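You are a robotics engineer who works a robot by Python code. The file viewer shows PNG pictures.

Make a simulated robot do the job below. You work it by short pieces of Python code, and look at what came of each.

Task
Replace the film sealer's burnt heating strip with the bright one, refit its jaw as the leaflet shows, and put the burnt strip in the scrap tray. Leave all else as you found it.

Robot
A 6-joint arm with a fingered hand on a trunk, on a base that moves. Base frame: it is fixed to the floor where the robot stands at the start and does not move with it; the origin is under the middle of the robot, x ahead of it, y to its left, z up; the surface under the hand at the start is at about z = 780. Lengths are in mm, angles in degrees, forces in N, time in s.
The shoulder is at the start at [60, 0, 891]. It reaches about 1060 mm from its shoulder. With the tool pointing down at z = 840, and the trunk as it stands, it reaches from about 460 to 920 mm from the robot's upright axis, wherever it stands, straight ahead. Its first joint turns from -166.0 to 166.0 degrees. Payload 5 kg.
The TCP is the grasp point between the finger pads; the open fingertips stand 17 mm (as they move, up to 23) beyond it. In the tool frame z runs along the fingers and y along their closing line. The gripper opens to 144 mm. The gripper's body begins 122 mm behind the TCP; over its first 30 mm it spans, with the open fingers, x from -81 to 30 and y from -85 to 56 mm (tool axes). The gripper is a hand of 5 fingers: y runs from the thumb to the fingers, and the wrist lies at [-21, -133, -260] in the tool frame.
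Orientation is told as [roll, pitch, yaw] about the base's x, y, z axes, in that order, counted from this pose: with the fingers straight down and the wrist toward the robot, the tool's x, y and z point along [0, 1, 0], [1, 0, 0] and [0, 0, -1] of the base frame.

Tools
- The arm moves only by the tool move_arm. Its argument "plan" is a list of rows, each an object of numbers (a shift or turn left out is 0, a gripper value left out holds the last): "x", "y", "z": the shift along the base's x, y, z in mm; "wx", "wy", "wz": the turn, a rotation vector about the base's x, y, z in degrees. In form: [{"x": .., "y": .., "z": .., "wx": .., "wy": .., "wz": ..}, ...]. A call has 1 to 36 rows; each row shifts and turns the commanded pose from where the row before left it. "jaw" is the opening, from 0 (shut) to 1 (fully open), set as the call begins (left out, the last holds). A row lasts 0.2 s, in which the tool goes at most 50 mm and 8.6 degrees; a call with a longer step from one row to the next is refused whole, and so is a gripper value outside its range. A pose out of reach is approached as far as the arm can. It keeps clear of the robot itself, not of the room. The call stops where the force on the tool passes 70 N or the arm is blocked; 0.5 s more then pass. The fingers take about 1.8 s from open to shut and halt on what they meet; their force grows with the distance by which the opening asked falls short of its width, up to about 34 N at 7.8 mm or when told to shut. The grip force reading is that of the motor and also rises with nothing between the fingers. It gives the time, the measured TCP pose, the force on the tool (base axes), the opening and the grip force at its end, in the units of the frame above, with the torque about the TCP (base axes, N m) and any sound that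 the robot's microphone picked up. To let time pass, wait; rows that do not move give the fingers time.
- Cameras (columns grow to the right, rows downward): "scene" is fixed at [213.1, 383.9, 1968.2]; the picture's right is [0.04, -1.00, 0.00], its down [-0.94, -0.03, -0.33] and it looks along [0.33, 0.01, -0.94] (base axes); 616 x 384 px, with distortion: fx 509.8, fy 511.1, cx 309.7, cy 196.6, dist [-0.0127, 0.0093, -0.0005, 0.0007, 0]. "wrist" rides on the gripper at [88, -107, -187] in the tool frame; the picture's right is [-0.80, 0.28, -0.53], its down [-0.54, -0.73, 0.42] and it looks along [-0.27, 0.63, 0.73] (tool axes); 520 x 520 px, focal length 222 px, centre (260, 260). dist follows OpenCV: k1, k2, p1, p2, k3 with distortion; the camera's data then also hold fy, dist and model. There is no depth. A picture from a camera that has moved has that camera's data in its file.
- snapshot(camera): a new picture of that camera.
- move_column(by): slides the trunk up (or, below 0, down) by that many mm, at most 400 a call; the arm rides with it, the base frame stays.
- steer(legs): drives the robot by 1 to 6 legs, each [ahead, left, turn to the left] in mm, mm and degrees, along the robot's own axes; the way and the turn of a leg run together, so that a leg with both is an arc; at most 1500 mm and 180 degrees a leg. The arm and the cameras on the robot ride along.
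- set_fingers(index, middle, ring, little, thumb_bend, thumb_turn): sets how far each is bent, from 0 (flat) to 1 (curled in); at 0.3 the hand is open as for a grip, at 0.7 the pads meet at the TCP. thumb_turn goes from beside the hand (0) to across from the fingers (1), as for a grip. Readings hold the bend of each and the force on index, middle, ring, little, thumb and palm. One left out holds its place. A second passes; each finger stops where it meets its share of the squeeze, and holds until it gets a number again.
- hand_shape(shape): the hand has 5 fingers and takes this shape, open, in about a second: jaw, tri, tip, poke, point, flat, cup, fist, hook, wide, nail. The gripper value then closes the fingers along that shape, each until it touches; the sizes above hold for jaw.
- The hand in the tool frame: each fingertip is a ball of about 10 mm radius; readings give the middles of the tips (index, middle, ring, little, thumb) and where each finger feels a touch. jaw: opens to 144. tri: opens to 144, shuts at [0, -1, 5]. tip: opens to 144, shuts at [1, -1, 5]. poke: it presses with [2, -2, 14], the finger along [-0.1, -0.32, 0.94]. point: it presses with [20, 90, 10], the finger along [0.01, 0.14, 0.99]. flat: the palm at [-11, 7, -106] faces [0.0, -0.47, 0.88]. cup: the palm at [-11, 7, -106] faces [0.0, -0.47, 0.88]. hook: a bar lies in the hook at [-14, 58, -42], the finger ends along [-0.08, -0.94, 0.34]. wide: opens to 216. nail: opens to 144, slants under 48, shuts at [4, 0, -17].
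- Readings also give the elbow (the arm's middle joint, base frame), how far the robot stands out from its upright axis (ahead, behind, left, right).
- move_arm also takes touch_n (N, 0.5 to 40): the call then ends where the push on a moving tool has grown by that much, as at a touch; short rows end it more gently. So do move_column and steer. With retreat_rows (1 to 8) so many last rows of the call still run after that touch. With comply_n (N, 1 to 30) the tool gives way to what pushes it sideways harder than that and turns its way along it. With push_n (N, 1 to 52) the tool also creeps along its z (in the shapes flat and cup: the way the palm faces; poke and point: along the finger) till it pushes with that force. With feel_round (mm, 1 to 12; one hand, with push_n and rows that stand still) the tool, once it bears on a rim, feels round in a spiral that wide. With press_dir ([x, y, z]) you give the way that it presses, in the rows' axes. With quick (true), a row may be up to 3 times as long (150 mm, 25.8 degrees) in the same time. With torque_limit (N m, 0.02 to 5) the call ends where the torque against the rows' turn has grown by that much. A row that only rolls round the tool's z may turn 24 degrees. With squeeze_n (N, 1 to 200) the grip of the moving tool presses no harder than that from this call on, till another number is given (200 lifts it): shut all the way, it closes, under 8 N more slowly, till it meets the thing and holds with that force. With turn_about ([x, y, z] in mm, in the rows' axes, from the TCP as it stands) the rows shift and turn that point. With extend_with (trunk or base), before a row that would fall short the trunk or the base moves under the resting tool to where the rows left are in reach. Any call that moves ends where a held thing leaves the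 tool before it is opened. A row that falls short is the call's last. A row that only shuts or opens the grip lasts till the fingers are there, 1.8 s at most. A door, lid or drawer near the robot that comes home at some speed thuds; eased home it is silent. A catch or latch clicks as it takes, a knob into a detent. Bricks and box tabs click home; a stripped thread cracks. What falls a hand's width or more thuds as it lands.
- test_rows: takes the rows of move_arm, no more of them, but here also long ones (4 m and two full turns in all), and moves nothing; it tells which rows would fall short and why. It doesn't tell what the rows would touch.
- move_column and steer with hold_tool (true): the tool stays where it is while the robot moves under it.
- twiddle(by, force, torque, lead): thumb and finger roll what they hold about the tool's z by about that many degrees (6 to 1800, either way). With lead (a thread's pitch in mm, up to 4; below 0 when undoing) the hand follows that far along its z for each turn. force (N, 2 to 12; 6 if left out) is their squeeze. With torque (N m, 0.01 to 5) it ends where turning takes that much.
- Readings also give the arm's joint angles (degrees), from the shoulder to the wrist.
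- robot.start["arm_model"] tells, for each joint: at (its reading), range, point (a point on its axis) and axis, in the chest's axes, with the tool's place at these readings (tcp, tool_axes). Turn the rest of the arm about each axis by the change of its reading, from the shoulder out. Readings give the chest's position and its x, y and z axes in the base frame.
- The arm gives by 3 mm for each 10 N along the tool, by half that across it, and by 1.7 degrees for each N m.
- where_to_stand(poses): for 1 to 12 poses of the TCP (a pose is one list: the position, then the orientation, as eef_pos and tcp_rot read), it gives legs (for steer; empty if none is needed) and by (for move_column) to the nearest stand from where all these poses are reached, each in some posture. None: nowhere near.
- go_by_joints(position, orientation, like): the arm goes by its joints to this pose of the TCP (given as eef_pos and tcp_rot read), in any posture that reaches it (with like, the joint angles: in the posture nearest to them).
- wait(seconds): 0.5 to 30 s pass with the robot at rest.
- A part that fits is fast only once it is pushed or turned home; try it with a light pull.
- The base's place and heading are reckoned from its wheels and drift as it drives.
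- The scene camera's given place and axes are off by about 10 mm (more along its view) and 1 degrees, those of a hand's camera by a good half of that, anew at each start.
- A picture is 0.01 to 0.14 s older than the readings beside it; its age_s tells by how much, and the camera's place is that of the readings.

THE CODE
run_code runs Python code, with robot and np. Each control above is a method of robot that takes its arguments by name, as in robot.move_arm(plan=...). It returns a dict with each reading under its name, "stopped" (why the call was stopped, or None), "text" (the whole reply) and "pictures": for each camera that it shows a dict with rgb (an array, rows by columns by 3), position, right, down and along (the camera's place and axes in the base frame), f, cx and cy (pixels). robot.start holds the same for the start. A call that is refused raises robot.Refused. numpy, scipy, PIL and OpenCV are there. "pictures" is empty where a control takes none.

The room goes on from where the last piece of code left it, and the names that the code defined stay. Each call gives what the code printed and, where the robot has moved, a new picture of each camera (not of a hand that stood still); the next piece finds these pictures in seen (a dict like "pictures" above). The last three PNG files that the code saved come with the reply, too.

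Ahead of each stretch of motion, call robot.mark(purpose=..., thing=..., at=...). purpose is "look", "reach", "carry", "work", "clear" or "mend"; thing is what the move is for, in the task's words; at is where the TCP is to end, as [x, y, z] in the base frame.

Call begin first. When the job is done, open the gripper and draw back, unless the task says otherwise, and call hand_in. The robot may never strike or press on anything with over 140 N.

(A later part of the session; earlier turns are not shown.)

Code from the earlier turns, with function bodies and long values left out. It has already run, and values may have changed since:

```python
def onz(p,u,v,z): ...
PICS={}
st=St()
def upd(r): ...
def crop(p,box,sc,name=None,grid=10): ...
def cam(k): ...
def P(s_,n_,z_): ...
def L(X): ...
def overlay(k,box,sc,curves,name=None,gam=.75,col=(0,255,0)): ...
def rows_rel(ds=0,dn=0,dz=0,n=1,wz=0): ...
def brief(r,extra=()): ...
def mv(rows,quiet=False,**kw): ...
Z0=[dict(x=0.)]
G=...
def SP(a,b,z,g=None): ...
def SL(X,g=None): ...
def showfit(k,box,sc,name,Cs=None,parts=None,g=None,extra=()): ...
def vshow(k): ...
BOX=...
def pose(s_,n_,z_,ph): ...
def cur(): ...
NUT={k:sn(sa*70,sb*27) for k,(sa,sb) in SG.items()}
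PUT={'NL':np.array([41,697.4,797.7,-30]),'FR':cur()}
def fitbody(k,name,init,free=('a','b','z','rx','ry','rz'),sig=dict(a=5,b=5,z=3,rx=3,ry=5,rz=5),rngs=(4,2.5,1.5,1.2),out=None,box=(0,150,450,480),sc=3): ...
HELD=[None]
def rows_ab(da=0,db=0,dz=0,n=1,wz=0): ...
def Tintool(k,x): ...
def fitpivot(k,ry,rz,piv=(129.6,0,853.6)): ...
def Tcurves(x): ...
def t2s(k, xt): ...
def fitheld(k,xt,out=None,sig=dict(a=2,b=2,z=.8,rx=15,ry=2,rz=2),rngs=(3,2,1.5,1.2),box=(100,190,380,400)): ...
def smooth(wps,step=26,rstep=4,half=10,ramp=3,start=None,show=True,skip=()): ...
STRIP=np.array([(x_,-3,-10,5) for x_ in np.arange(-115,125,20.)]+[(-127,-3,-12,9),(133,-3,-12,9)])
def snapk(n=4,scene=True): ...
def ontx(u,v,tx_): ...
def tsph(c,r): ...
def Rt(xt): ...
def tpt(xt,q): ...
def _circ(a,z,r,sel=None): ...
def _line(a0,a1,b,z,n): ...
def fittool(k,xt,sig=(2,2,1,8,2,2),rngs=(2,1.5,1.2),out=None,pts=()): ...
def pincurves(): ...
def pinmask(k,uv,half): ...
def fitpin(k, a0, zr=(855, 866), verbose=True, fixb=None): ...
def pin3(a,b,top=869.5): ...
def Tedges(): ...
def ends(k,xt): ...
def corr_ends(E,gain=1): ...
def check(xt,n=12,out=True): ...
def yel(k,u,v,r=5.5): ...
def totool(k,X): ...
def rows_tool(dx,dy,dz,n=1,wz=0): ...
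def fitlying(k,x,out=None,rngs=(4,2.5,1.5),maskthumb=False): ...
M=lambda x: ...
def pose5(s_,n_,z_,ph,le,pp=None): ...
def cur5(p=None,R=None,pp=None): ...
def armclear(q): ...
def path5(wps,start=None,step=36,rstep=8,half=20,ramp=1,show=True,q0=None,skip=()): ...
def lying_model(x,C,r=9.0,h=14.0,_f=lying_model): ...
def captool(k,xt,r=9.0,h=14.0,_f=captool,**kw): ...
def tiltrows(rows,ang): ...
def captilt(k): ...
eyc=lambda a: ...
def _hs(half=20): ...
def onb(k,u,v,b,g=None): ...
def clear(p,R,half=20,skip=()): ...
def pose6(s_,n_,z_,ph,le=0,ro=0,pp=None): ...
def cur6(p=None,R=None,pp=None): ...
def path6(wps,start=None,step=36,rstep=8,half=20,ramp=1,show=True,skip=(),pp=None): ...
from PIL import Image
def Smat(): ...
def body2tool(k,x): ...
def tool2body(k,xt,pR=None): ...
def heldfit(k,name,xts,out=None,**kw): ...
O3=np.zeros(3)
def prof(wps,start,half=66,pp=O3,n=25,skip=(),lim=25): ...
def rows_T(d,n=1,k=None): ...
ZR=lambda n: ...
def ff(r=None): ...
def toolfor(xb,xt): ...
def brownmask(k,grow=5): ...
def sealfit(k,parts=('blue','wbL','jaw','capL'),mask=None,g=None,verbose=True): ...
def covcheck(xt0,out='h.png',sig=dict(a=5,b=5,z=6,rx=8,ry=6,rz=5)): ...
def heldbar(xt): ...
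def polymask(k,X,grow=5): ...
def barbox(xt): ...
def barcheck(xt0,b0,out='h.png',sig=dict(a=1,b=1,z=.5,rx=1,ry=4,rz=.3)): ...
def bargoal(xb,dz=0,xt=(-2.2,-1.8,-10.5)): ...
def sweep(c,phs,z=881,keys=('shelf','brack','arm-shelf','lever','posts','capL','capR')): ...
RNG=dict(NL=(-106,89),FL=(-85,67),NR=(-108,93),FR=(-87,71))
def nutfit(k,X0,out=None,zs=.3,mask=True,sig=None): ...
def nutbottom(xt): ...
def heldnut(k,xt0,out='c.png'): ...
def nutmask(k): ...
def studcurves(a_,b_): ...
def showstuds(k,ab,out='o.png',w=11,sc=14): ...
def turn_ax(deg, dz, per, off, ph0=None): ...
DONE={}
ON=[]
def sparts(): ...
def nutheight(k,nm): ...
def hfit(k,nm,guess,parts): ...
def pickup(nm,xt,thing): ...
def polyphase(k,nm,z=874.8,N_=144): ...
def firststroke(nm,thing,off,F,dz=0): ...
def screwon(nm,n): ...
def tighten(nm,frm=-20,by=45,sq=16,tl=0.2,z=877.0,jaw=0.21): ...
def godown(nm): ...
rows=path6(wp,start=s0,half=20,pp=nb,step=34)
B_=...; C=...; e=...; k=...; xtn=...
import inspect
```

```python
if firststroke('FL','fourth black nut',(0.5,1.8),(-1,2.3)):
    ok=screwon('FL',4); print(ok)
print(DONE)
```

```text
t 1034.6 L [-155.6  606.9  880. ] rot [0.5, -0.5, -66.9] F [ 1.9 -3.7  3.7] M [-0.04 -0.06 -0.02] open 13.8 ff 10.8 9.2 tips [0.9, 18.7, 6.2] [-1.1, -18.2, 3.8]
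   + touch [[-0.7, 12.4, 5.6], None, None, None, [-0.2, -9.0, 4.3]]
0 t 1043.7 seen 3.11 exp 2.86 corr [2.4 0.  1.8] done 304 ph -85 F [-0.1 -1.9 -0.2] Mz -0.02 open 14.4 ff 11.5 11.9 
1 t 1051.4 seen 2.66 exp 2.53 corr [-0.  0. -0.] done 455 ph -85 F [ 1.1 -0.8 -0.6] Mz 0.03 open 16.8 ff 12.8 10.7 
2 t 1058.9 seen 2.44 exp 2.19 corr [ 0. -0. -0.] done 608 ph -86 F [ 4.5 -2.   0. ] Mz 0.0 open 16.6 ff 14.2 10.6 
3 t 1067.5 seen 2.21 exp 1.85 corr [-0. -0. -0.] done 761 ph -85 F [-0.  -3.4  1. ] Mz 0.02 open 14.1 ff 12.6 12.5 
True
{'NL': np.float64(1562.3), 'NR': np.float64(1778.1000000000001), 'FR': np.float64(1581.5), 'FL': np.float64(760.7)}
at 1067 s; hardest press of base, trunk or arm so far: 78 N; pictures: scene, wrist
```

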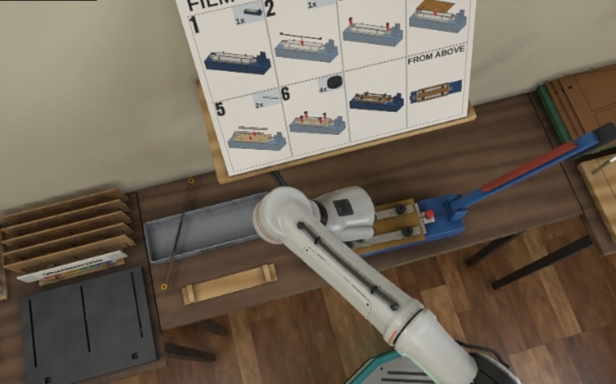

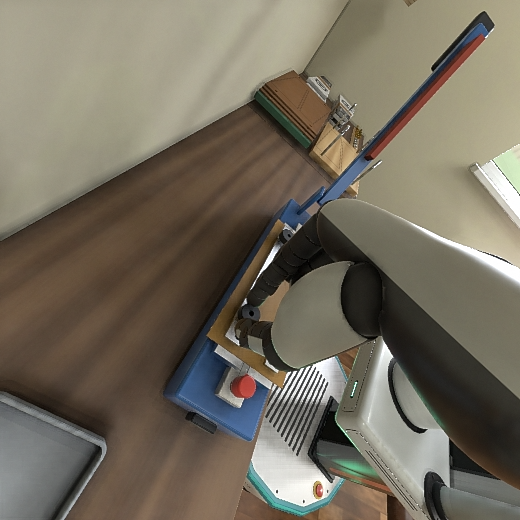

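```python
ok=screwon('FL',7); print(ok, DONE); brief(st.r)
```

```text
0 t 1075.2 seen 1.68 exp 1.51 corr [ 0. -0. -0.] done 914 ph -85 F [ 1.9 -2.6 -0.6] Mz 0.01 open 15.4 ff 12.0 10.5 
1 t 1083.1 seen 1.6 exp 1.17 corr [ 0.6 -0.3 -1.9] done 1065 ph -85 F [ 0.1 -1.7  0.7] Mz 0.05 open 16.2 ff 11.7 12.2 
2 t 1090.4 seen 1.1 exp 0.83 corr [-0.  0. -0.] done 1218 ph -85 F [ 0.5 -1.4  1.6] Mz 0.0 open 15.4 ff 12.6 12.2 
3 t 1098.1 seen 1.0 exp 0.49 corr [ 0. -0. -0.] done 1370 ph -85 F [ 0.8 -2.2  1.1] Mz 0.02 open 15.2 ff 12.2 12.4 
4 t 1106.2 seen 0.56 exp 0.16 corr [ 0.2  1.  -2. ] done 1521 ph -84 F [ 1.2 -2.6  1.2] Mz 0.09 open 17.5 ff 14.1 10.8 
t 1114.0 L [-153.3  608.   878. ] rot [0.8, -0.1, -64.2] F [ 1.4 -1.4 -0.1] M [ 0.01 -0.    0.27] open 16.5 ff 15.7 14.6 tips [1.0, 15.6, 6.1] [-3.1, -20.6, 4.0]
   STOP stopped in row 11: the torque grew by the amount asked; the commanded pose is now the measured one
   + touch [[-1.0, 9.9, 5.5], None, None, None, [-0.2, -12.7, 4.4]]
5 t 1114.0 seen 0.38 exp 0 corr [-0. -0. -0.] done 1670 ph -82 F [ 1.4 -1.4 -0.1] Mz 0.27 open 16.5 ff 15.7 14.6 
False {'NL': np.float64(1562.3), 'NR': np.float64(1778.1000000000001), 'FR': np.float64(1581.5), 'FL': np.float64(1670.1999999999998)}
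t 1114.0 L [-153.3  608.   878. ] rot [0.8, -0.1, -64.2] F [ 1.4 -1.4 -0.1] M [ 0.01 -0.    0.27] open 16.5 ff 15.7 14.6 tips [1.0, 15.6, 6.1] [-3.1, -20.6, 4.0]
   STOP stopped in row 11: the torque grew by the amount asked; the commanded pose is now the measured one
   + touch [[-1.0, 9.9, 5.5], None, None, None, [-0.2, -12.7, 4.4]]
at 1114 s; hardest press of base, trunk or arm so far: 78 N; pictures: scene, wrist
```

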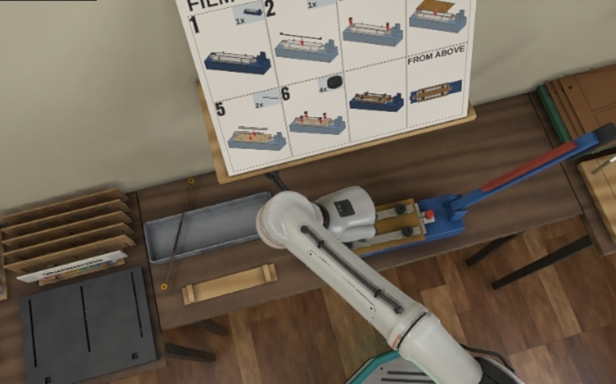

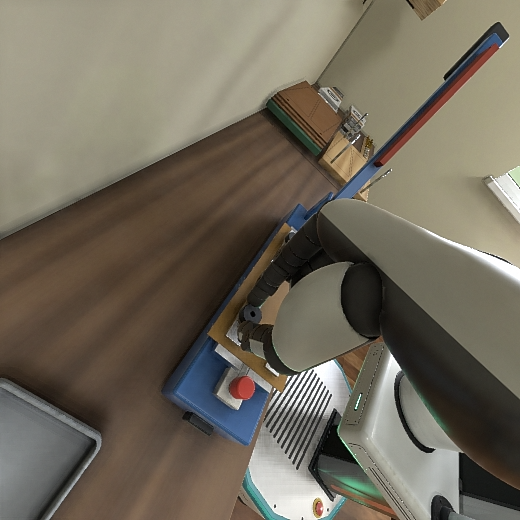

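```python
robot.mark(purpose='work',thing='fourth black nut, tighten',at=list(map(float,P(*NUT['FL'],877))))
tighten('FL',frm=-22)
```

```text
368 vision [-69.64  28.29 878.06] [  0.8    0.09 -20.6 ] read [-68.9  27.3 878.3] [  0.7   0.  -20.8]
368 FL n 109 amp 0.093 phase 23.6 res 0.054
t 1119.9 L [-151.8  605.7  877.8] rot [1.3, -0.1, -49.7] F [ 1.8 -1.7  1.9] M [-0.02  0.03  0.15] open 17.6 ff 16.1 15.7 tips [1.4, 15.3, 4.7] [0.4, -20.8, 3.9]
   + touch [[0.8, 9.3, 4.8], None, None, None, [1.6, -12.4, 4.7]]
turned 44.7
369 FL n 51 amp 0.157 phase 19.5 res 0.05
at 1120 s; hardest press of base, trunk or arm so far: 78 N; pictures: scene, wrist
```

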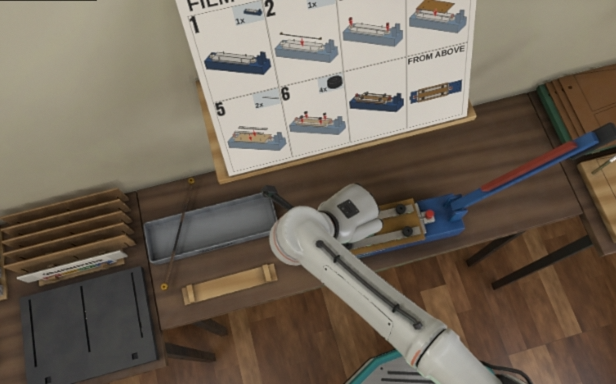

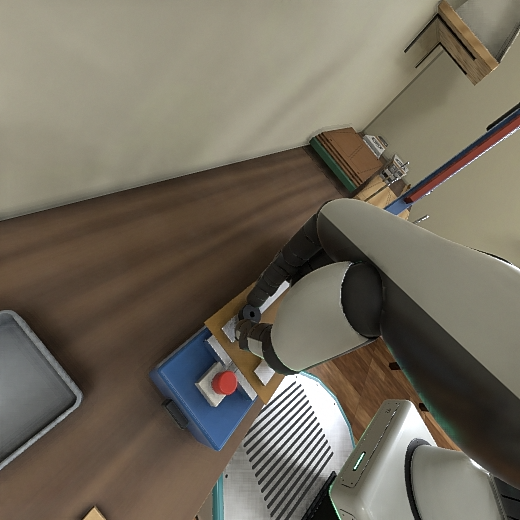

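```python
robot.mark(purpose='clear',thing='fourth black nut',at=list(map(float,P(*NUT['FL'],878))))
r=mv(Z0,jaw=0.22)
k=snapk(n=12,scene=False);print('height',hfit(k,'FL',0,sparts()));polyphase(k,'FL');vshow(k)
for nm in ['NL']:
    try: print(nm,hfit(k,nm,0,sparts()))
    except Exception as e: print(e)
print('368',hfit('368','FL',0,sparts()))
a=crop(PICS['368'],(220,285,290,355),8,grid=0);b=crop(PICS[k],(220,285,290,355),8,grid=0)
g=lambda x:(255*(x/255.)**.55).astype(np.uint8)
Image.fromarray(np.hstack([g(a),g(b)])).save('a.png')
```

```text
t 1121.4 L [-153.9  608.2  877.5] rot [1.2, -0.1, -49.7] F [ 0.5 -0.3  0.7] M [-0.01  0.01  0.02] open 33.8 ff 0.0 0.0 tips [1.0, 25.5, 5.7] [-0.1, -27.1, 4.2]
height -1.28
370 FL n 99 amp 0.07 phase 17.4 res 0.079
370 vision [-68.79  27.73 874.94] [  1.13  -0.15 -65.49] read [-70.1  27.7 877.5] [  1.2  -0.1 -65.5]
NL 0.0
368 -0.3
at 1121 s; hardest press of base, trunk or arm so far: 78 N; pictures: scene, wrist, a.png
```

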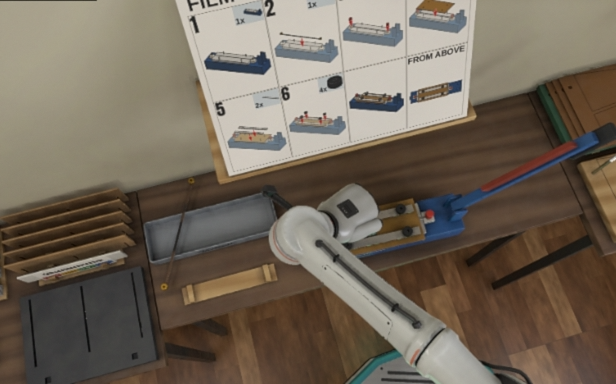

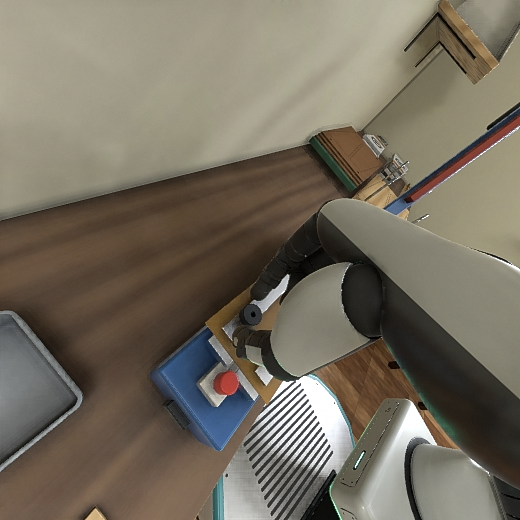

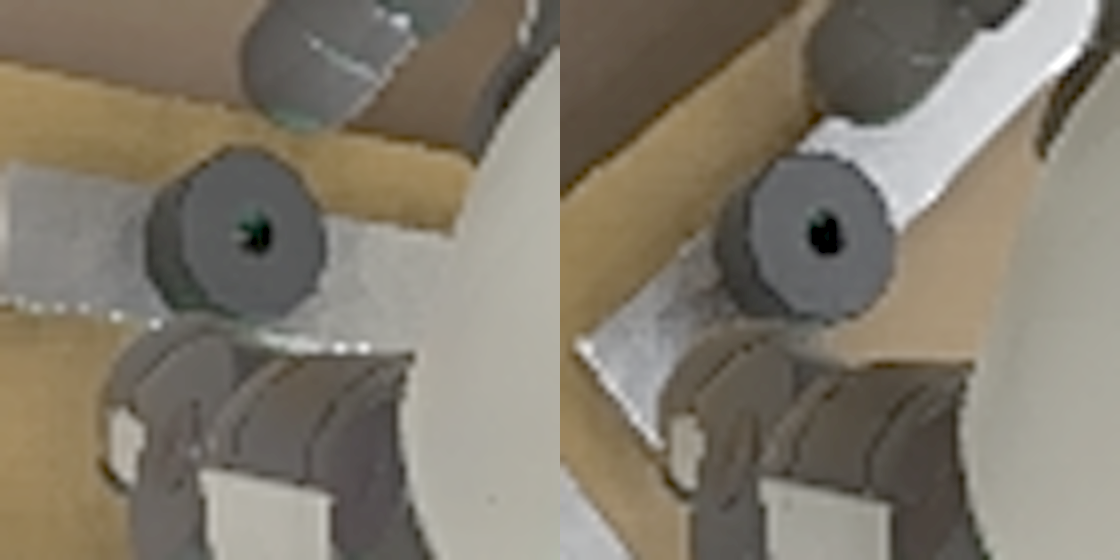

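```python
HELD[0]=None; ON.append('FL'); print(BOX)
print(PUT)
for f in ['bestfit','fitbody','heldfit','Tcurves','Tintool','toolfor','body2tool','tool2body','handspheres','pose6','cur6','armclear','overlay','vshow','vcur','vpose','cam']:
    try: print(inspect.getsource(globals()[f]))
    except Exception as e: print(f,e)
print(STRIP)
```

```text
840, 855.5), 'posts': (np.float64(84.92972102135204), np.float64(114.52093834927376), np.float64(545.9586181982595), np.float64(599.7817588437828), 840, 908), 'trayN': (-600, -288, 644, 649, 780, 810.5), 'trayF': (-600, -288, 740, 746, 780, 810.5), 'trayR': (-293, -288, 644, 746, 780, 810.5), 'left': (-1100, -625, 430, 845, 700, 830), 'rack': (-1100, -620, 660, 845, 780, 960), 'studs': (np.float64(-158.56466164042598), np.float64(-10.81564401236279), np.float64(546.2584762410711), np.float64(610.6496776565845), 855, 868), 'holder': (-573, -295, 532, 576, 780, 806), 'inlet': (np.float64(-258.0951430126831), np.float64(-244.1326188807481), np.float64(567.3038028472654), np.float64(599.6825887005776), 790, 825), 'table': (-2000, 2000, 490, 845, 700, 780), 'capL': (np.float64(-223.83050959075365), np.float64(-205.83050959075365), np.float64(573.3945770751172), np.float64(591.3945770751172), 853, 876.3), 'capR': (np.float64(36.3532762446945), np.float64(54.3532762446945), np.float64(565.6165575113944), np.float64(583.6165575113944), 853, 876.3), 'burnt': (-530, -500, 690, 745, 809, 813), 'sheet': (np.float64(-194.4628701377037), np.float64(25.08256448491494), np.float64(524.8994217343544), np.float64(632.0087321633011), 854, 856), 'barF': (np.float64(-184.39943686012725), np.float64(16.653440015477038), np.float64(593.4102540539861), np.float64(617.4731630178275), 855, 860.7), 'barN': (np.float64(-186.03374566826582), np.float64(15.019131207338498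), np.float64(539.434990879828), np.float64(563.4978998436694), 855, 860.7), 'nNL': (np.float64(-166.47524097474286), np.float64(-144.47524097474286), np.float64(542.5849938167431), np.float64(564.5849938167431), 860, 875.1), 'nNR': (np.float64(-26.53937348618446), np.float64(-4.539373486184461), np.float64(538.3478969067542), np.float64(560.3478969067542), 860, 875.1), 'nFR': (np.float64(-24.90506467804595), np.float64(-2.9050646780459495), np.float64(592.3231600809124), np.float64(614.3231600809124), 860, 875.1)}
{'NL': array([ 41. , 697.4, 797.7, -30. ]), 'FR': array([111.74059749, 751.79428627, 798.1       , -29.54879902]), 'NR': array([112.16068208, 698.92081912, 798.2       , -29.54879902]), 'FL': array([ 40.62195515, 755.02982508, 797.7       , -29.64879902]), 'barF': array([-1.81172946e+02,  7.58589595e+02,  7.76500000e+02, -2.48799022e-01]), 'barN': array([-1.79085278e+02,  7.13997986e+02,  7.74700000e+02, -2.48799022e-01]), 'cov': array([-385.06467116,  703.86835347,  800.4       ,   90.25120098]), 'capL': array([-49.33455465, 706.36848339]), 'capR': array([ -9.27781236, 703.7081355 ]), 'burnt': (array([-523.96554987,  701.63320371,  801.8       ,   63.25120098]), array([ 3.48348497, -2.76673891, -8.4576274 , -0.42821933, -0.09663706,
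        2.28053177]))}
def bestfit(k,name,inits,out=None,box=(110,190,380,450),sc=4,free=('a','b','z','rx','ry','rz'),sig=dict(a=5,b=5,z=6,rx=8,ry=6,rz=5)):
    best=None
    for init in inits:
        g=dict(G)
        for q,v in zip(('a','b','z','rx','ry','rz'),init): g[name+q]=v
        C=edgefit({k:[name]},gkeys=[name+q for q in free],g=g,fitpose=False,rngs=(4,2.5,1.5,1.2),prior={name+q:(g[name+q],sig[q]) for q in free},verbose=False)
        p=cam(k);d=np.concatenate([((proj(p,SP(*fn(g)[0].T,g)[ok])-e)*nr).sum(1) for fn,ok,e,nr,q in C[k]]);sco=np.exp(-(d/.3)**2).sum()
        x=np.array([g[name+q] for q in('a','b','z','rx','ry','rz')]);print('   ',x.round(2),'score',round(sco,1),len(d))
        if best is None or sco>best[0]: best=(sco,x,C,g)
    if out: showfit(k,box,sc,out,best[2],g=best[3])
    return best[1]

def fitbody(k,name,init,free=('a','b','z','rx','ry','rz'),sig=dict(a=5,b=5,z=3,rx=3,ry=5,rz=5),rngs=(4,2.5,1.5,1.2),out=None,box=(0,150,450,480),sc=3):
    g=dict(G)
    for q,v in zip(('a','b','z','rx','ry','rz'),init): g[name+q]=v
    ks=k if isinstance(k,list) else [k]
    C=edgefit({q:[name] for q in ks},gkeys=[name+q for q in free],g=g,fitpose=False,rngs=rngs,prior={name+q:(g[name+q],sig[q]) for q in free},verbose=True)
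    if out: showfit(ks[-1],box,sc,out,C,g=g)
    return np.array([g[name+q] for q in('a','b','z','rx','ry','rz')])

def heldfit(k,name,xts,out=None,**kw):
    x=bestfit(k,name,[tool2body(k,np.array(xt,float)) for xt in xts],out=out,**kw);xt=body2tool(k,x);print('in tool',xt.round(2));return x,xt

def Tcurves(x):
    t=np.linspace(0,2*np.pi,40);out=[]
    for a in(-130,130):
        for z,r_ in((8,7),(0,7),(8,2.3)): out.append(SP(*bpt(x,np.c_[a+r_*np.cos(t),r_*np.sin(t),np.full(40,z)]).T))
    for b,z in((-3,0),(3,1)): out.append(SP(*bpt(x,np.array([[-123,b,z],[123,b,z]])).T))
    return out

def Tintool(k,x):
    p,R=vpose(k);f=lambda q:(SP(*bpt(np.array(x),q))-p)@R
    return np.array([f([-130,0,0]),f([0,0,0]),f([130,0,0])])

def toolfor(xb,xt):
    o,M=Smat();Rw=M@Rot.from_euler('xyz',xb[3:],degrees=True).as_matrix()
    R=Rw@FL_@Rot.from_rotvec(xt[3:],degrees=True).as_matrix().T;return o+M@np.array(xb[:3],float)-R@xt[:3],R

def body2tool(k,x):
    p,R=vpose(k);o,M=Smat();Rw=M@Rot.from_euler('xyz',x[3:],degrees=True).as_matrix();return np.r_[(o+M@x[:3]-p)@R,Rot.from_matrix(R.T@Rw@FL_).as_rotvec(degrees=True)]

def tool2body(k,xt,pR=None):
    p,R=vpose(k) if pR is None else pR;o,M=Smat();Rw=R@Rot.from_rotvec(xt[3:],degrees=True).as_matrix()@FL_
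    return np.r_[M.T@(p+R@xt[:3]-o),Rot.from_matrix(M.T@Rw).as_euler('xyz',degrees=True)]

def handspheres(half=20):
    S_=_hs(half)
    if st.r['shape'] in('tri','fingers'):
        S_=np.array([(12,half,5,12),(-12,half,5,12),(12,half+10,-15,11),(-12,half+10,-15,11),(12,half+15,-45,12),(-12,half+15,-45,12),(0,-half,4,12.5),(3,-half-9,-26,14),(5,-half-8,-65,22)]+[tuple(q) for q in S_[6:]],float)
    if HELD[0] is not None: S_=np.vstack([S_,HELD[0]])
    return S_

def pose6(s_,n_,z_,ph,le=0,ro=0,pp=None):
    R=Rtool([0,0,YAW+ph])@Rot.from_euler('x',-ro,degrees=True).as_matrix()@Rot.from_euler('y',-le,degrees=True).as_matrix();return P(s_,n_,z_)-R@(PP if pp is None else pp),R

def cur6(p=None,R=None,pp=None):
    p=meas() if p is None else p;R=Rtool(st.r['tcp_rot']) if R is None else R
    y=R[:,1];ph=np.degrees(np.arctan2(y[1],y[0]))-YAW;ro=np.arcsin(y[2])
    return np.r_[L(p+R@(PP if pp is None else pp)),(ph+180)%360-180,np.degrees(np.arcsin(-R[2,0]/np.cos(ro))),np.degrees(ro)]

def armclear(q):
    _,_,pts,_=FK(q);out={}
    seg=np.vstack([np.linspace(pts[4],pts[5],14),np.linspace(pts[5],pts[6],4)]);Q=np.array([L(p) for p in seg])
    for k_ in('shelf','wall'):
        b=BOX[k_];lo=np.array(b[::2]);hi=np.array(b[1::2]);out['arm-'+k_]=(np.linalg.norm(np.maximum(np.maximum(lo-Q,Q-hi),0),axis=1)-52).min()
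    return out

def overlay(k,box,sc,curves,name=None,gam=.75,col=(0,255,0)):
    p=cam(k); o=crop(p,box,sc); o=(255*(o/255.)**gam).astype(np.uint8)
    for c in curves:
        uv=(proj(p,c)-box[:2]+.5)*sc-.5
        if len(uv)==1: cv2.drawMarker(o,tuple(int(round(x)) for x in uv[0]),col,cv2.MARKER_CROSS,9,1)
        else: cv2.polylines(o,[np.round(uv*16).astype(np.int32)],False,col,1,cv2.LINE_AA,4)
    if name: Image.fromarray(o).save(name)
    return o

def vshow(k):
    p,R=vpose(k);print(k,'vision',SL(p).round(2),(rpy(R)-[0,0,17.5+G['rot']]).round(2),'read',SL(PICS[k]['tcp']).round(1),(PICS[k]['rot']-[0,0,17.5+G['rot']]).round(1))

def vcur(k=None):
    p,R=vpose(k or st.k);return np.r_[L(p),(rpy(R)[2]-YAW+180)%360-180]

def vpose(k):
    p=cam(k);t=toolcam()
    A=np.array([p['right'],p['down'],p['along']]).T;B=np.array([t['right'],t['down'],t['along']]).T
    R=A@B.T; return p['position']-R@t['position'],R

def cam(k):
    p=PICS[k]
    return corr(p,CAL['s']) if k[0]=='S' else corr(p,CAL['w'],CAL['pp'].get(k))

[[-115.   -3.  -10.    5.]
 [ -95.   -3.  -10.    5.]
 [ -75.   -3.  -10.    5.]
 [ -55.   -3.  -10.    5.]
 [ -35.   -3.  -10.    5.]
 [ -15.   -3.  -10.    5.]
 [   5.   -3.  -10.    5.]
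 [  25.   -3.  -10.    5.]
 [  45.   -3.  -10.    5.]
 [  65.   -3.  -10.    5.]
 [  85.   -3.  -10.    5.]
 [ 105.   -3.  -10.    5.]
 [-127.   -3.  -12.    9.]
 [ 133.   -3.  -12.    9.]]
at 1121 s; hardest press of base, trunk or arm so far: 78 N; pictures: none, as the robot has not moved
```

```python
c=NUT['FL'];BOX['nFL']=(c[0]-11,c[0]+11,c[1]-11,c[1]+11,860,875.1)
k=snapk(n=8,scene=True);print([q for q in PICS if q[0]=='S'][-3:])
pb,xtb=PUT['burnt']
xb=tool2body(k,xtb,pose(*pb));print(xb, L(SP(*xb[:3])))
ks=[q for q in PICS if q[0]=='S'][-1]
tray=[P(*q) for q in [(-598,646,810.5),(-291,646,810.5),(-291,744,810.5),(-598,744,810.5),(-598,646,810.5)]]
a=overlay(ks,np.array((130,165,300,305)),6,Tcurves(xb)+[np.array(tray)],'a.png')
crop(PICS[ks],(130,165,300,305),6,'b.png')
print(cur6(pp=O3))
```

```text
['S309', 'S327', 'S371']
[-4.41749166e+02  1.05505926e+02  8.10257627e+02  4.30029579e-01
 -8.80896422e-02  6.29534468e+01] [-523.04382353  697.28120046  810.2576274 ]
[-1.53923723e+02  6.08236810e+02  8.77500000e+02 -6.74487990e+01
 -1.20000000e+00  1.00000000e-01]
at 1121 s; hardest press of base, trunk or arm so far: 78 N; pictures: a.png, b.png
```

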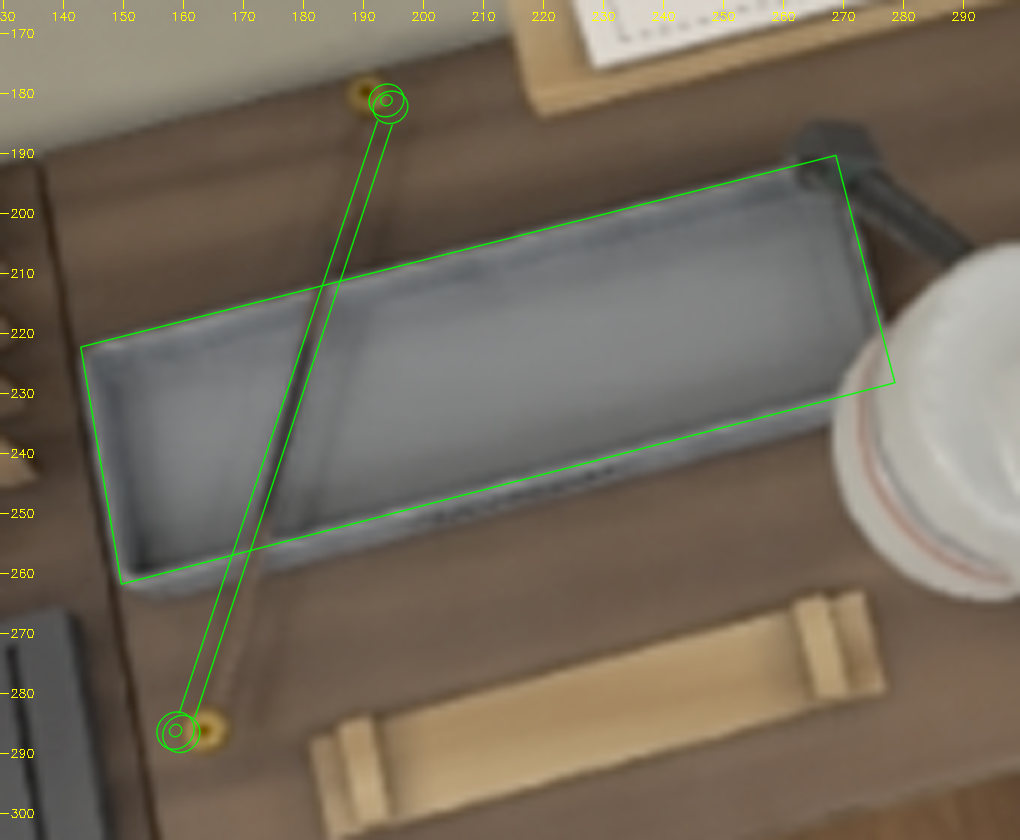

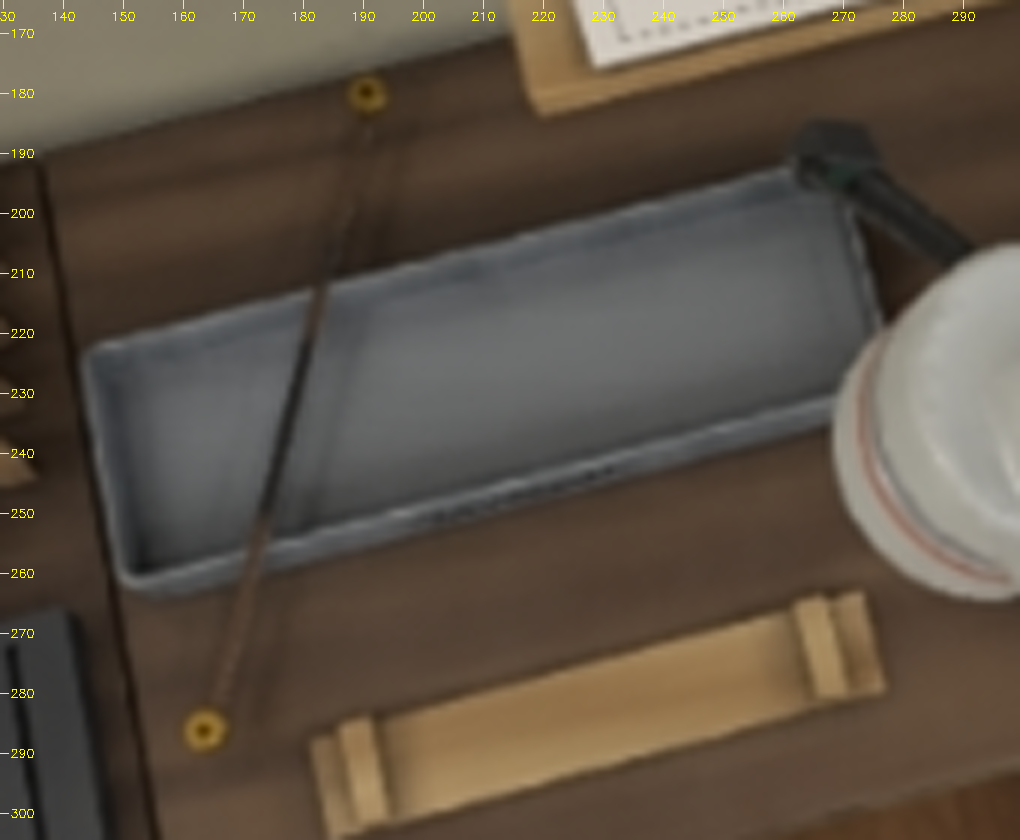

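```python
pc=cam(ks)
e1=L(onz(pc,(190.5,180.0),818.5));e2=L(onz(pc,(163.3,286.2),818.5));print(e1,e2,np.linalg.norm(e1-e2),(e1+e2)/2,np.degrees(np.arctan2(*(e1-e2)[[1,0]])))
for uv in [(144,222.5),(150,261.5),(268,191),(277,228)]: print(L(onz(pc,uv,810.5)))
sv=st.r['shape'];st.r['shape']='nail'
start=[-154,608,900,-67.4,0,0]
wps=[(-215,590,902,-40,0,0),(-300,580,897,-5,0,0),(-400,610,870,30,0,0),(-490,675,838,58,0,0),(-520,698,826,65,0,0)]
prof(wps,start,half=20,n=25,lim=40)
st.r['shape']=sv
print(clear(*pose(-154,608,900,-67.4),72))
```

```text
Traceback (most recent call last):
  File "code289", line 2, in <module>
    e1=L(onz(pc,(190.5,180.0),818.5));e2=L(onz(pc,(163.3,286.2),818.5));print(e1,e2,np.linalg.norm(e1-e2),(e1+e2)/2,np.degrees(np.arctan2(*(e1-e2)[[1,0]])))
         ~~~^^^^^^^^^^^^^^^^^^^^^^^^
TypeError: onz() missing 1 required positional argument: 'z'
at 1121 s; hardest press of base, trunk or arm so far: 78 N; pictures: none, as the robot has not moved
```

```python
e1=L(onz(pc,190.5,180.0,818.5));e2=L(onz(pc,163.3,286.2,818.5));print(e1,e2,np.linalg.norm(e1-e2),(e1+e2)/2,np.degrees(np.arctan2(*(e1-e2)[[1,0]])))
for uv in [(144,222.5),(150,261.5),(268,191),(277,228)]: print(L(onz(pc,*uv,810.5)))
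sv=st.r['shape'];st.r['shape']='nail'
start=[-154,608,900,-67.4,0,0]
wps=[(-215,590,902,-40,0,0),(-300,580,897,-5,0,0),(-400,610,870,30,0,0),(-490,675,838,58,0,0),(-520,698,826,65,0,0)]
try: prof(wps,start,half=20,n=25,lim=40)
finally: st.r['shape']=sv
print(clear(*pose(-154,608,900,-67.4),72))
```

```text
[-467.7676889   816.44363686  818.5       ] [-575.53716623  580.68012464  818.5       ] 259.22710880350184 [-521.65242756  698.56188075  818.5       ] 65.43446259819069
[-595.69730569  742.97826159  810.5       ]
[-597.30706722  646.67452119  810.5       ]
[-293.25915283  743.00742914  810.5       ]
[-294.58847355  647.70360921  810.5       ]
[-154, 608, 900, -67, 0, 0] {'studs': 39, 'capL': 37, 'nFL': 32} 85
[-166, 604, 901, -62, 0, 0] {'studs': 40, 'capL': 36, 'nFL': 32} 87
[-178, 599, 901, -56, 0, 0] {'capL': 33, 'nFL': 33} 89
[-191, 596, 902, -51, 0, 0] {'capL': 33, 'nFL': 35} 91
[-203, 592, 902, -45, 0, 0] {'capL': 33} 93
[-216, 590, 902, -39, 0, 0] {'capL': 34} 94
[-229, 587, 902, -34, 0, 0] {'capL': 35} 95
[-242, 585, 901, -28, 0, 0] {'capL': 35} 96
[-256, 583, 901, -23, 0, 0] {} 97
[-269, 582, 900, -17, 0, 0] {} 98
[-283, 581, 898, -11, 0, 0] {} 98
[-298, 580, 897, -6, 0, 0] {} 98
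[-313, 581, 895, 0, 0, 0] {} 98
[-328, 584, 892, 5, 0, 0] {} 97
[-344, 588, 888, 11, 0, 0] {} 96
[-360, 594, 883, 16, 0, 0] {} 94
[-376, 600, 878, 22, 0, 0] {} 92
[-393, 607, 872, 28, 0, 0] {} 89
[-410, 615, 867, 33, 0, 0] {} 86
[-427, 626, 861, 39, 0, 0] {} 81
[-445, 639, 855, 45, 0, 0] {} 75
[-464, 654, 848, 51, 0, 0] {'shelf': 32, 'arm-shelf': 28} 68
[-482, 669, 841, 56, 0, 0] {'shelf': 22, 'trayN': 38, 'burnt': 36, 'arm-shelf': 17} 60
[-501, 683, 834, 61, 0, 0] {'shelf': 22, 'trayN': 36, 'burnt': 27, 'arm-shelf': 17} 49
[-520, 698, 826, 65, 0, 0] {'shelf': 31, 'brack': 34, 'trayN': 36, 'trayF': 38, 'rack': 32, 'burnt': 21, 'arm-shelf': 25} 34
{'shelf': np.float64(54.0), 'brack': np.float64(65.47197630893476), 'wall': np.float64(170.453280539837), 'base': np.float64(43.0), 'jaw': np.float64(28.0), 'trayN': np.float64(113.90136076282606), 'trayF': np.float64(181.07988401910498), 'trayR': np.float64(113.90136076282606), 'left': np.float64(378.95678554996374), 'rack': np.float64(334.8239696654197), 'studs': np.float64(25.283510302648473), 'holder': np.float64(104.49961323300232), 'inlet': np.float64(62.37720526345679), 'table': np.float64(103.0), 'capL': np.float64(7.2000000000000455), 'capR': np.float64(121.022158361322), 'burnt': np.float64(290.507325181206), 'sheet': np.float64(27.20463189674424), 'barF': np.float64(27.086296847529752), 'barN': np.float64(39.43687544575588), 'nNL': np.float64(47.31862963252248), 'nNR': np.float64(88.03791438808835), 'nFR': np.float64(58.0082797410994), 'nFL': np.float64(49.07067105087394), 'posts': np.float64(161.08531912814854), 'lever': np.float64(163.4112620541563)}
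at 1121 s; hardest press of base, trunk or arm so far: 78 N; pictures: none, as the robot has not moved
```

```python
robot.mark(purpose='clear',thing='fourth black nut',at=list(map(float,P(-156,605,906))))
r=mv(rows_rel(0,0,10)+rows_rel(-2,-3,18.5))
assert not r['stopped']
robot.mark(purpose='reach',thing='burnt strip',at=list(map(float,P(-524,697,802))))
r=upd(robot.hand_shape(shape='nail'));brief(r)
wps=[(-215,588,905,-40,0,0),(-300,578,897,-5,0,0),(-405,600,866,30,0,0),(-495,664,834,57,0,0),(-523,696,822,65.4,0,0)]
rows=path6(wps,start=cur6(pp=O3),half=20,pp=O3,step=36,rstep=7,ramp=2)
print(len(rows))
```

```text
t 1122.5 L [-156.3  605.   906.3] rot [1.2, -0.1, -49.7] F [0.7 0.4 0.1] M [ 0.    0.01 -0.01] open 33.7 ff 0.0 0.0 tips [1.0, 25.5, 5.7] [-0.1, -27.1, 4.2]
t 1123.4 L [-156.4  604.7  906.3] rot [1.2, -0.1, -49.7] F [-0.4  0.3 -0.2] M [-0.01 -0.02 -0.03] open 131.4 ff 0.1 0.0 tips [-0.1, 81.3, 3.7] [0.0, -80.6, 2.4]
22 rows; clearance {'shelf': 28, 'trayN': 29, 'rack': 29, 'burnt': 17, 'arm-shelf': 23} q [-52.  57.   0.  35.   3.  68. -56.]
22
at 1123 s; hardest press of base, trunk or arm so far: 78 N; pictures: scene, wrist
```

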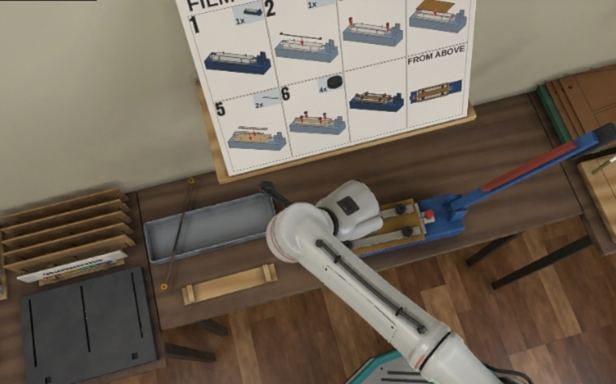

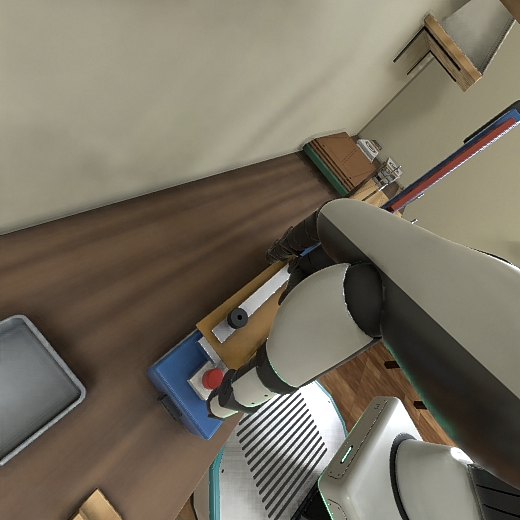

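```python
r=mv(rows,jaw=0.12)
k=snapk(n=8,scene=True);print(cur6(pp=O3), r['joint angles'])
```

```text
t 1128.4 L [-521.4  694.8  820.5] rot [-0.3, 0.4, 83.0] F [ 0.3 -0.5  0.3] M [-0.01 -0.03 -0.01] open 16.9 ff 0.0 0.1 tips [4.5, 18.9, -15.8] [3.1, -19.5, -17.5]
[-5.21387847e+02  6.94843841e+02  8.20500000e+02  6.52512010e+01
  3.00000000e-01 -4.00000000e-01] [-51.8, 55.5, 0.0, 36.4, 3.1, 67.2, -56.6]
at 1128 s; hardest press of base, trunk or arm so far: 78 N; pictures: scene, wrist
```

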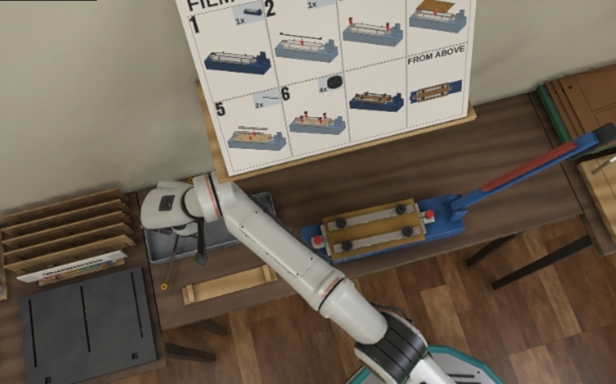

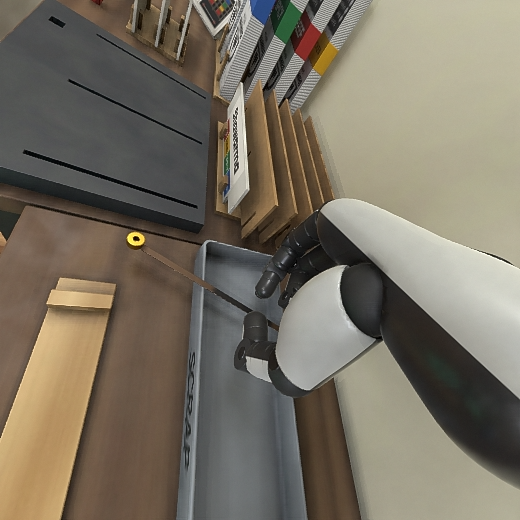

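```python
cs=SL(P(-521.7,698.6,810.6));x0=np.r_[cs,0,0,65.4-G['rot']]
x=fitbody(k,'T',x0,free=('a','b','rz'),rngs=(6,4,2.5,1.5,1.2),out='a.png',box=(110,210,320,370),sc=5)
print(x,L(SP(*x[:3])));print(Tintool(k,x).round(1));print(Tintool(k,x0).round(1))
x2=fitbody(k,'T',x,free=('a','b','z','rz'),sig=dict(a=5,b=5,z=3,rz=3),rngs=(2.5,1.5,1.2));print(x2,Tintool(k,x2).round(1))
```

```text
{'Ta': (np.float64(-442.31), np.float64(0.19)), 'Tb': (np.float64(105.43), np.float64(0.15)), 'Trz': (np.float64(67.45), np.float64(0.12))}
372 n 92 mad 0.22 [0. 0. 0. 0. 0. 0.]
[-442.30655983  105.43066737  810.6           0.            0.
   67.45470076] [-523.6032399   697.22284592  810.6       ]
[[ 129.7    3.5   11. ]
 [  -0.3    3.8   11.4]
 [-130.3    4.1   11.7]]
[[ 127.7    3.    11. ]
 [  -2.3    2.6   11.4]
 [-132.3    2.2   11.8]]
{'Ta': (np.float64(-443.52), np.float64(1.13)), 'Tb': (np.float64(105.42), np.float64(0.14)), 'Tz': (np.float64(808.49), np.float64(1.98)), 'Trz': (np.float64(67.46), np.float64(0.11))}
372 n 93 mad 0.19 [0. 0. 0. 0. 0. 0.]
[-443.52434999  105.41677077  808.49475615    0.            0.
   67.45825792] [[ 130.2    4.6   13.1]
 [   0.2    4.9   13.5]
 [-129.8    5.2   13.8]]
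at 1128 s; hardest press of base, trunk or arm so far: 78 N; pictures: a.png
```

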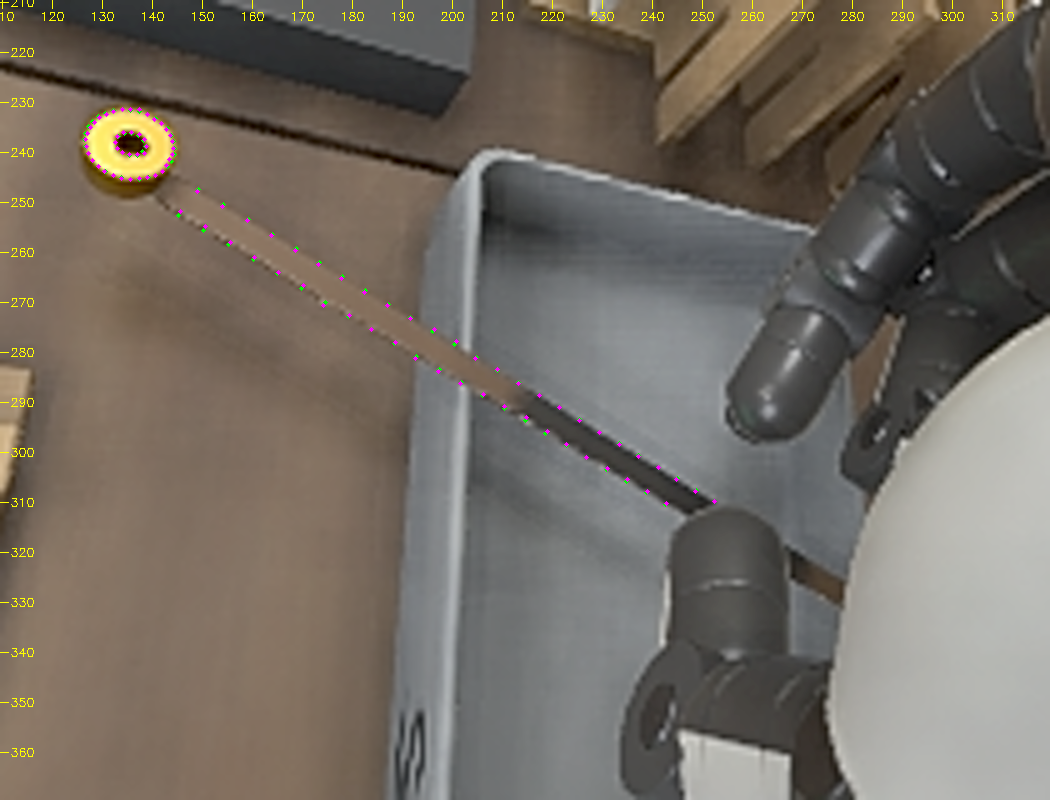

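```python
r=mv(rows_T((-3.3,5.3,12),1)+rows_T((0,0,8),2),jaw=0.09)
k=snapk(n=8,scene=False)
x=fitbody(k,'T',x,free=('a','b','rz'),rngs=(4,2.5,1.5,1.2),out='a.png',box=(110,210,320,370),sc=5)
print(L(SP(*x[:3])));print(Tintool(k,x).round(1))
x2=fitbody(k,'T',x,free=('a','b','z','rz'),sig=dict(a=5,b=5,z=3,rz=3),rngs=(2.5,1.5,1.2));print(x2,Tintool(k,x2).round(1))
```

```text
t 1129.6 L [-525.2  702.2  801.1] rot [-0.3, 0.1, 83.0] F [ 0.5 -0.2  0.3] M [-0.02 -0.04  0.  ] open 12.5 ff 0.0 0.1 tips [3.9, 16.7, -15.9] [2.8, -17.6, -16.9]
{'Ta': (np.float64(-441.83), np.float64(0.19)), 'Tb': (np.float64(106.79), np.float64(0.13)), 'Trz': (np.float64(67.56), np.float64(0.11))}
373 n 91 mad 0.19 [0. 0. 0. 0. 0. 0.]
[-523.08387456  698.56485421  810.6       ]
[[ 134.    -4.9   -9.7]
 [   4.    -4.2   -9.2]
 [-126.    -3.6   -8.7]]
{'Ta': (np.float64(-442.99), np.float64(1.1)), 'Tb': (np.float64(106.73), np.float64(0.16)), 'Tz': (np.float64(808.77), np.float64(1.82)), 'Trz': (np.float64(67.57), np.float64(0.11))}
373 n 91 mad 0.22 [0. 0. 0. 0. 0. 0.]
[-442.99300211  106.73139928  808.76941043    0.            0.
   67.57399603] [[ 134.5   -3.9   -7.9]
 [   4.5   -3.2   -7.4]
 [-125.4   -2.5   -6.8]]
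at 1130 s; hardest press of base, trunk or arm so far: 78 N; pictures: scene, wrist, a.png
```

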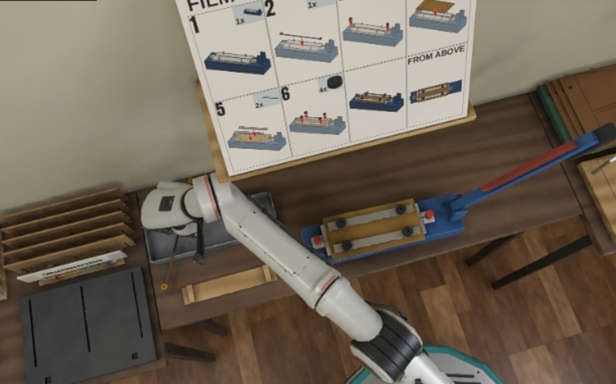

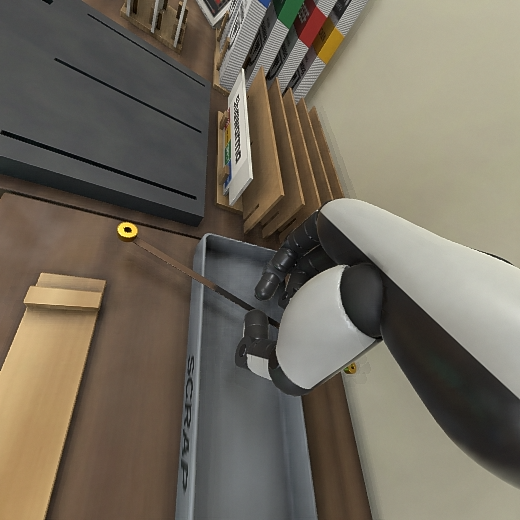

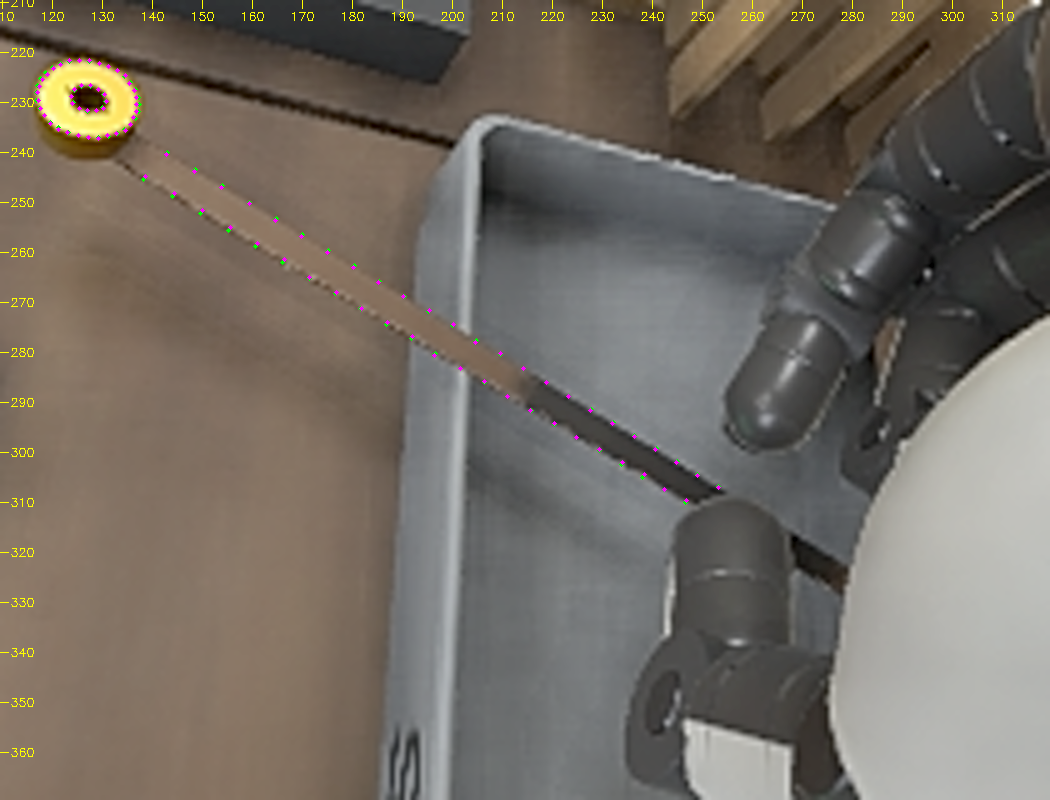

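```python
a=overlay(k,np.array((325,345,375,390)),12,Tcurves(x));b=overlay(k,np.array((325,345,375,390)),12,Tcurves(x2))
Image.fromarray(np.hstack([a,b])).save('a.png')
a=overlay(k,np.array((225,270,300,345)),8,Tcurves(x));Image.fromarray(a).save('b.png')
```

```text
at 1130 s; hardest press of base, trunk or arm so far: 78 N; pictures: a.png, b.png
```

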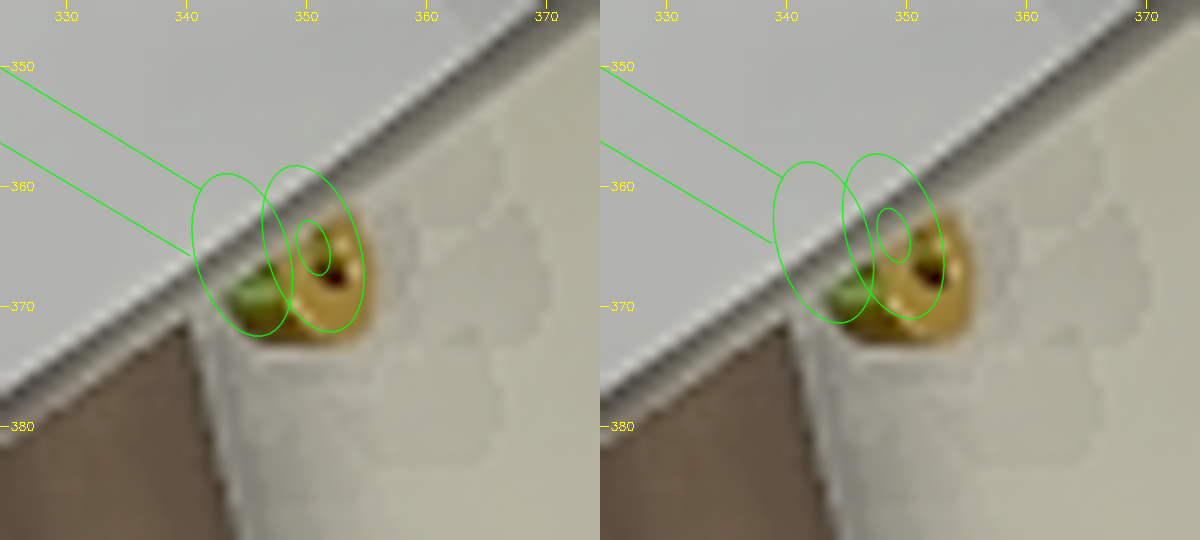

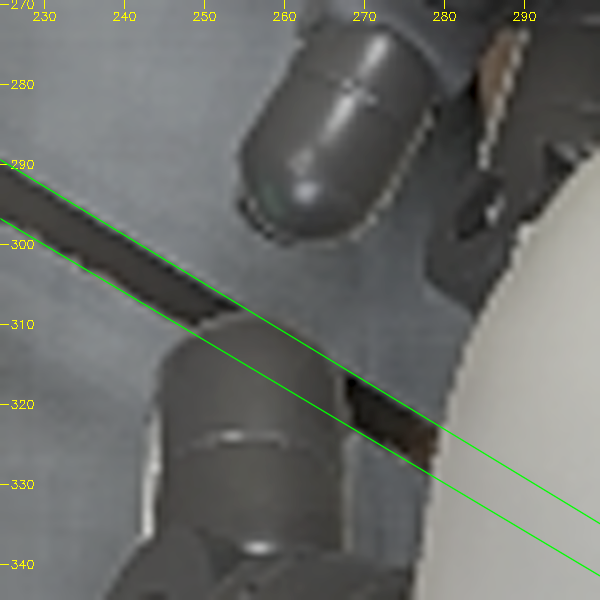

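```python
r=mv(rows_T((0.3,-2.8,-0.6),1)+ZR(1),quiet=True)
r=mv(ZR(8),jaw=0,squeeze_n=6)
k=snapk(n=8,scene=False)
x3=fitbody(k,'T',x,free=('a','b','z','ry','rz'),sig=dict(a=5,b=5,z=1.5,ry=2,rz=5),rngs=(5,4,2.5,1.5,1.2),out='a.png',box=(110,200,370,390),sc=4)
print(x3.round(1),Tintool(k,x3).round(1))
```

```text
t 1132.2 L [-521.2  700.   801.9] rot [-0.2, 0.2, 83.0] F [-0.1 -0.1  0.1] M [ 0.   -0.02  0.02] open 0.0 ff 5.3 6.5 tips [4.8, 7.1, -16.1] [3.2, -9.6, -17.8]
   + touch [[3.0, 1.1, -10.4], None, None, None, [4.1, -3.9, -9.9]]
{'Ta': (np.float64(-443.01), np.float64(0.81)), 'Tb': (np.float64(105.0), np.float64(0.43)), 'Tz': (np.float64(810.05), np.float64(1.41)), 'Try': (np.float64(-1.29), np.float64(0.9)), 'Trz': (np.float64(68.05), np.float64(0.52))}
374 n 88 mad 0.2 [0. 0. 0. 0. 0. 0.]
[-443.   105.   810.1    0.    -1.3   68. ] [[ 133.8   -2.7   -5.5]
 [   3.9   -0.8   -8.1]
 [-126.1    1.1  -10.6]]
at 1132 s; hardest press of base, trunk or arm so far: 78 N; pictures: scene, wrist, a.png
```

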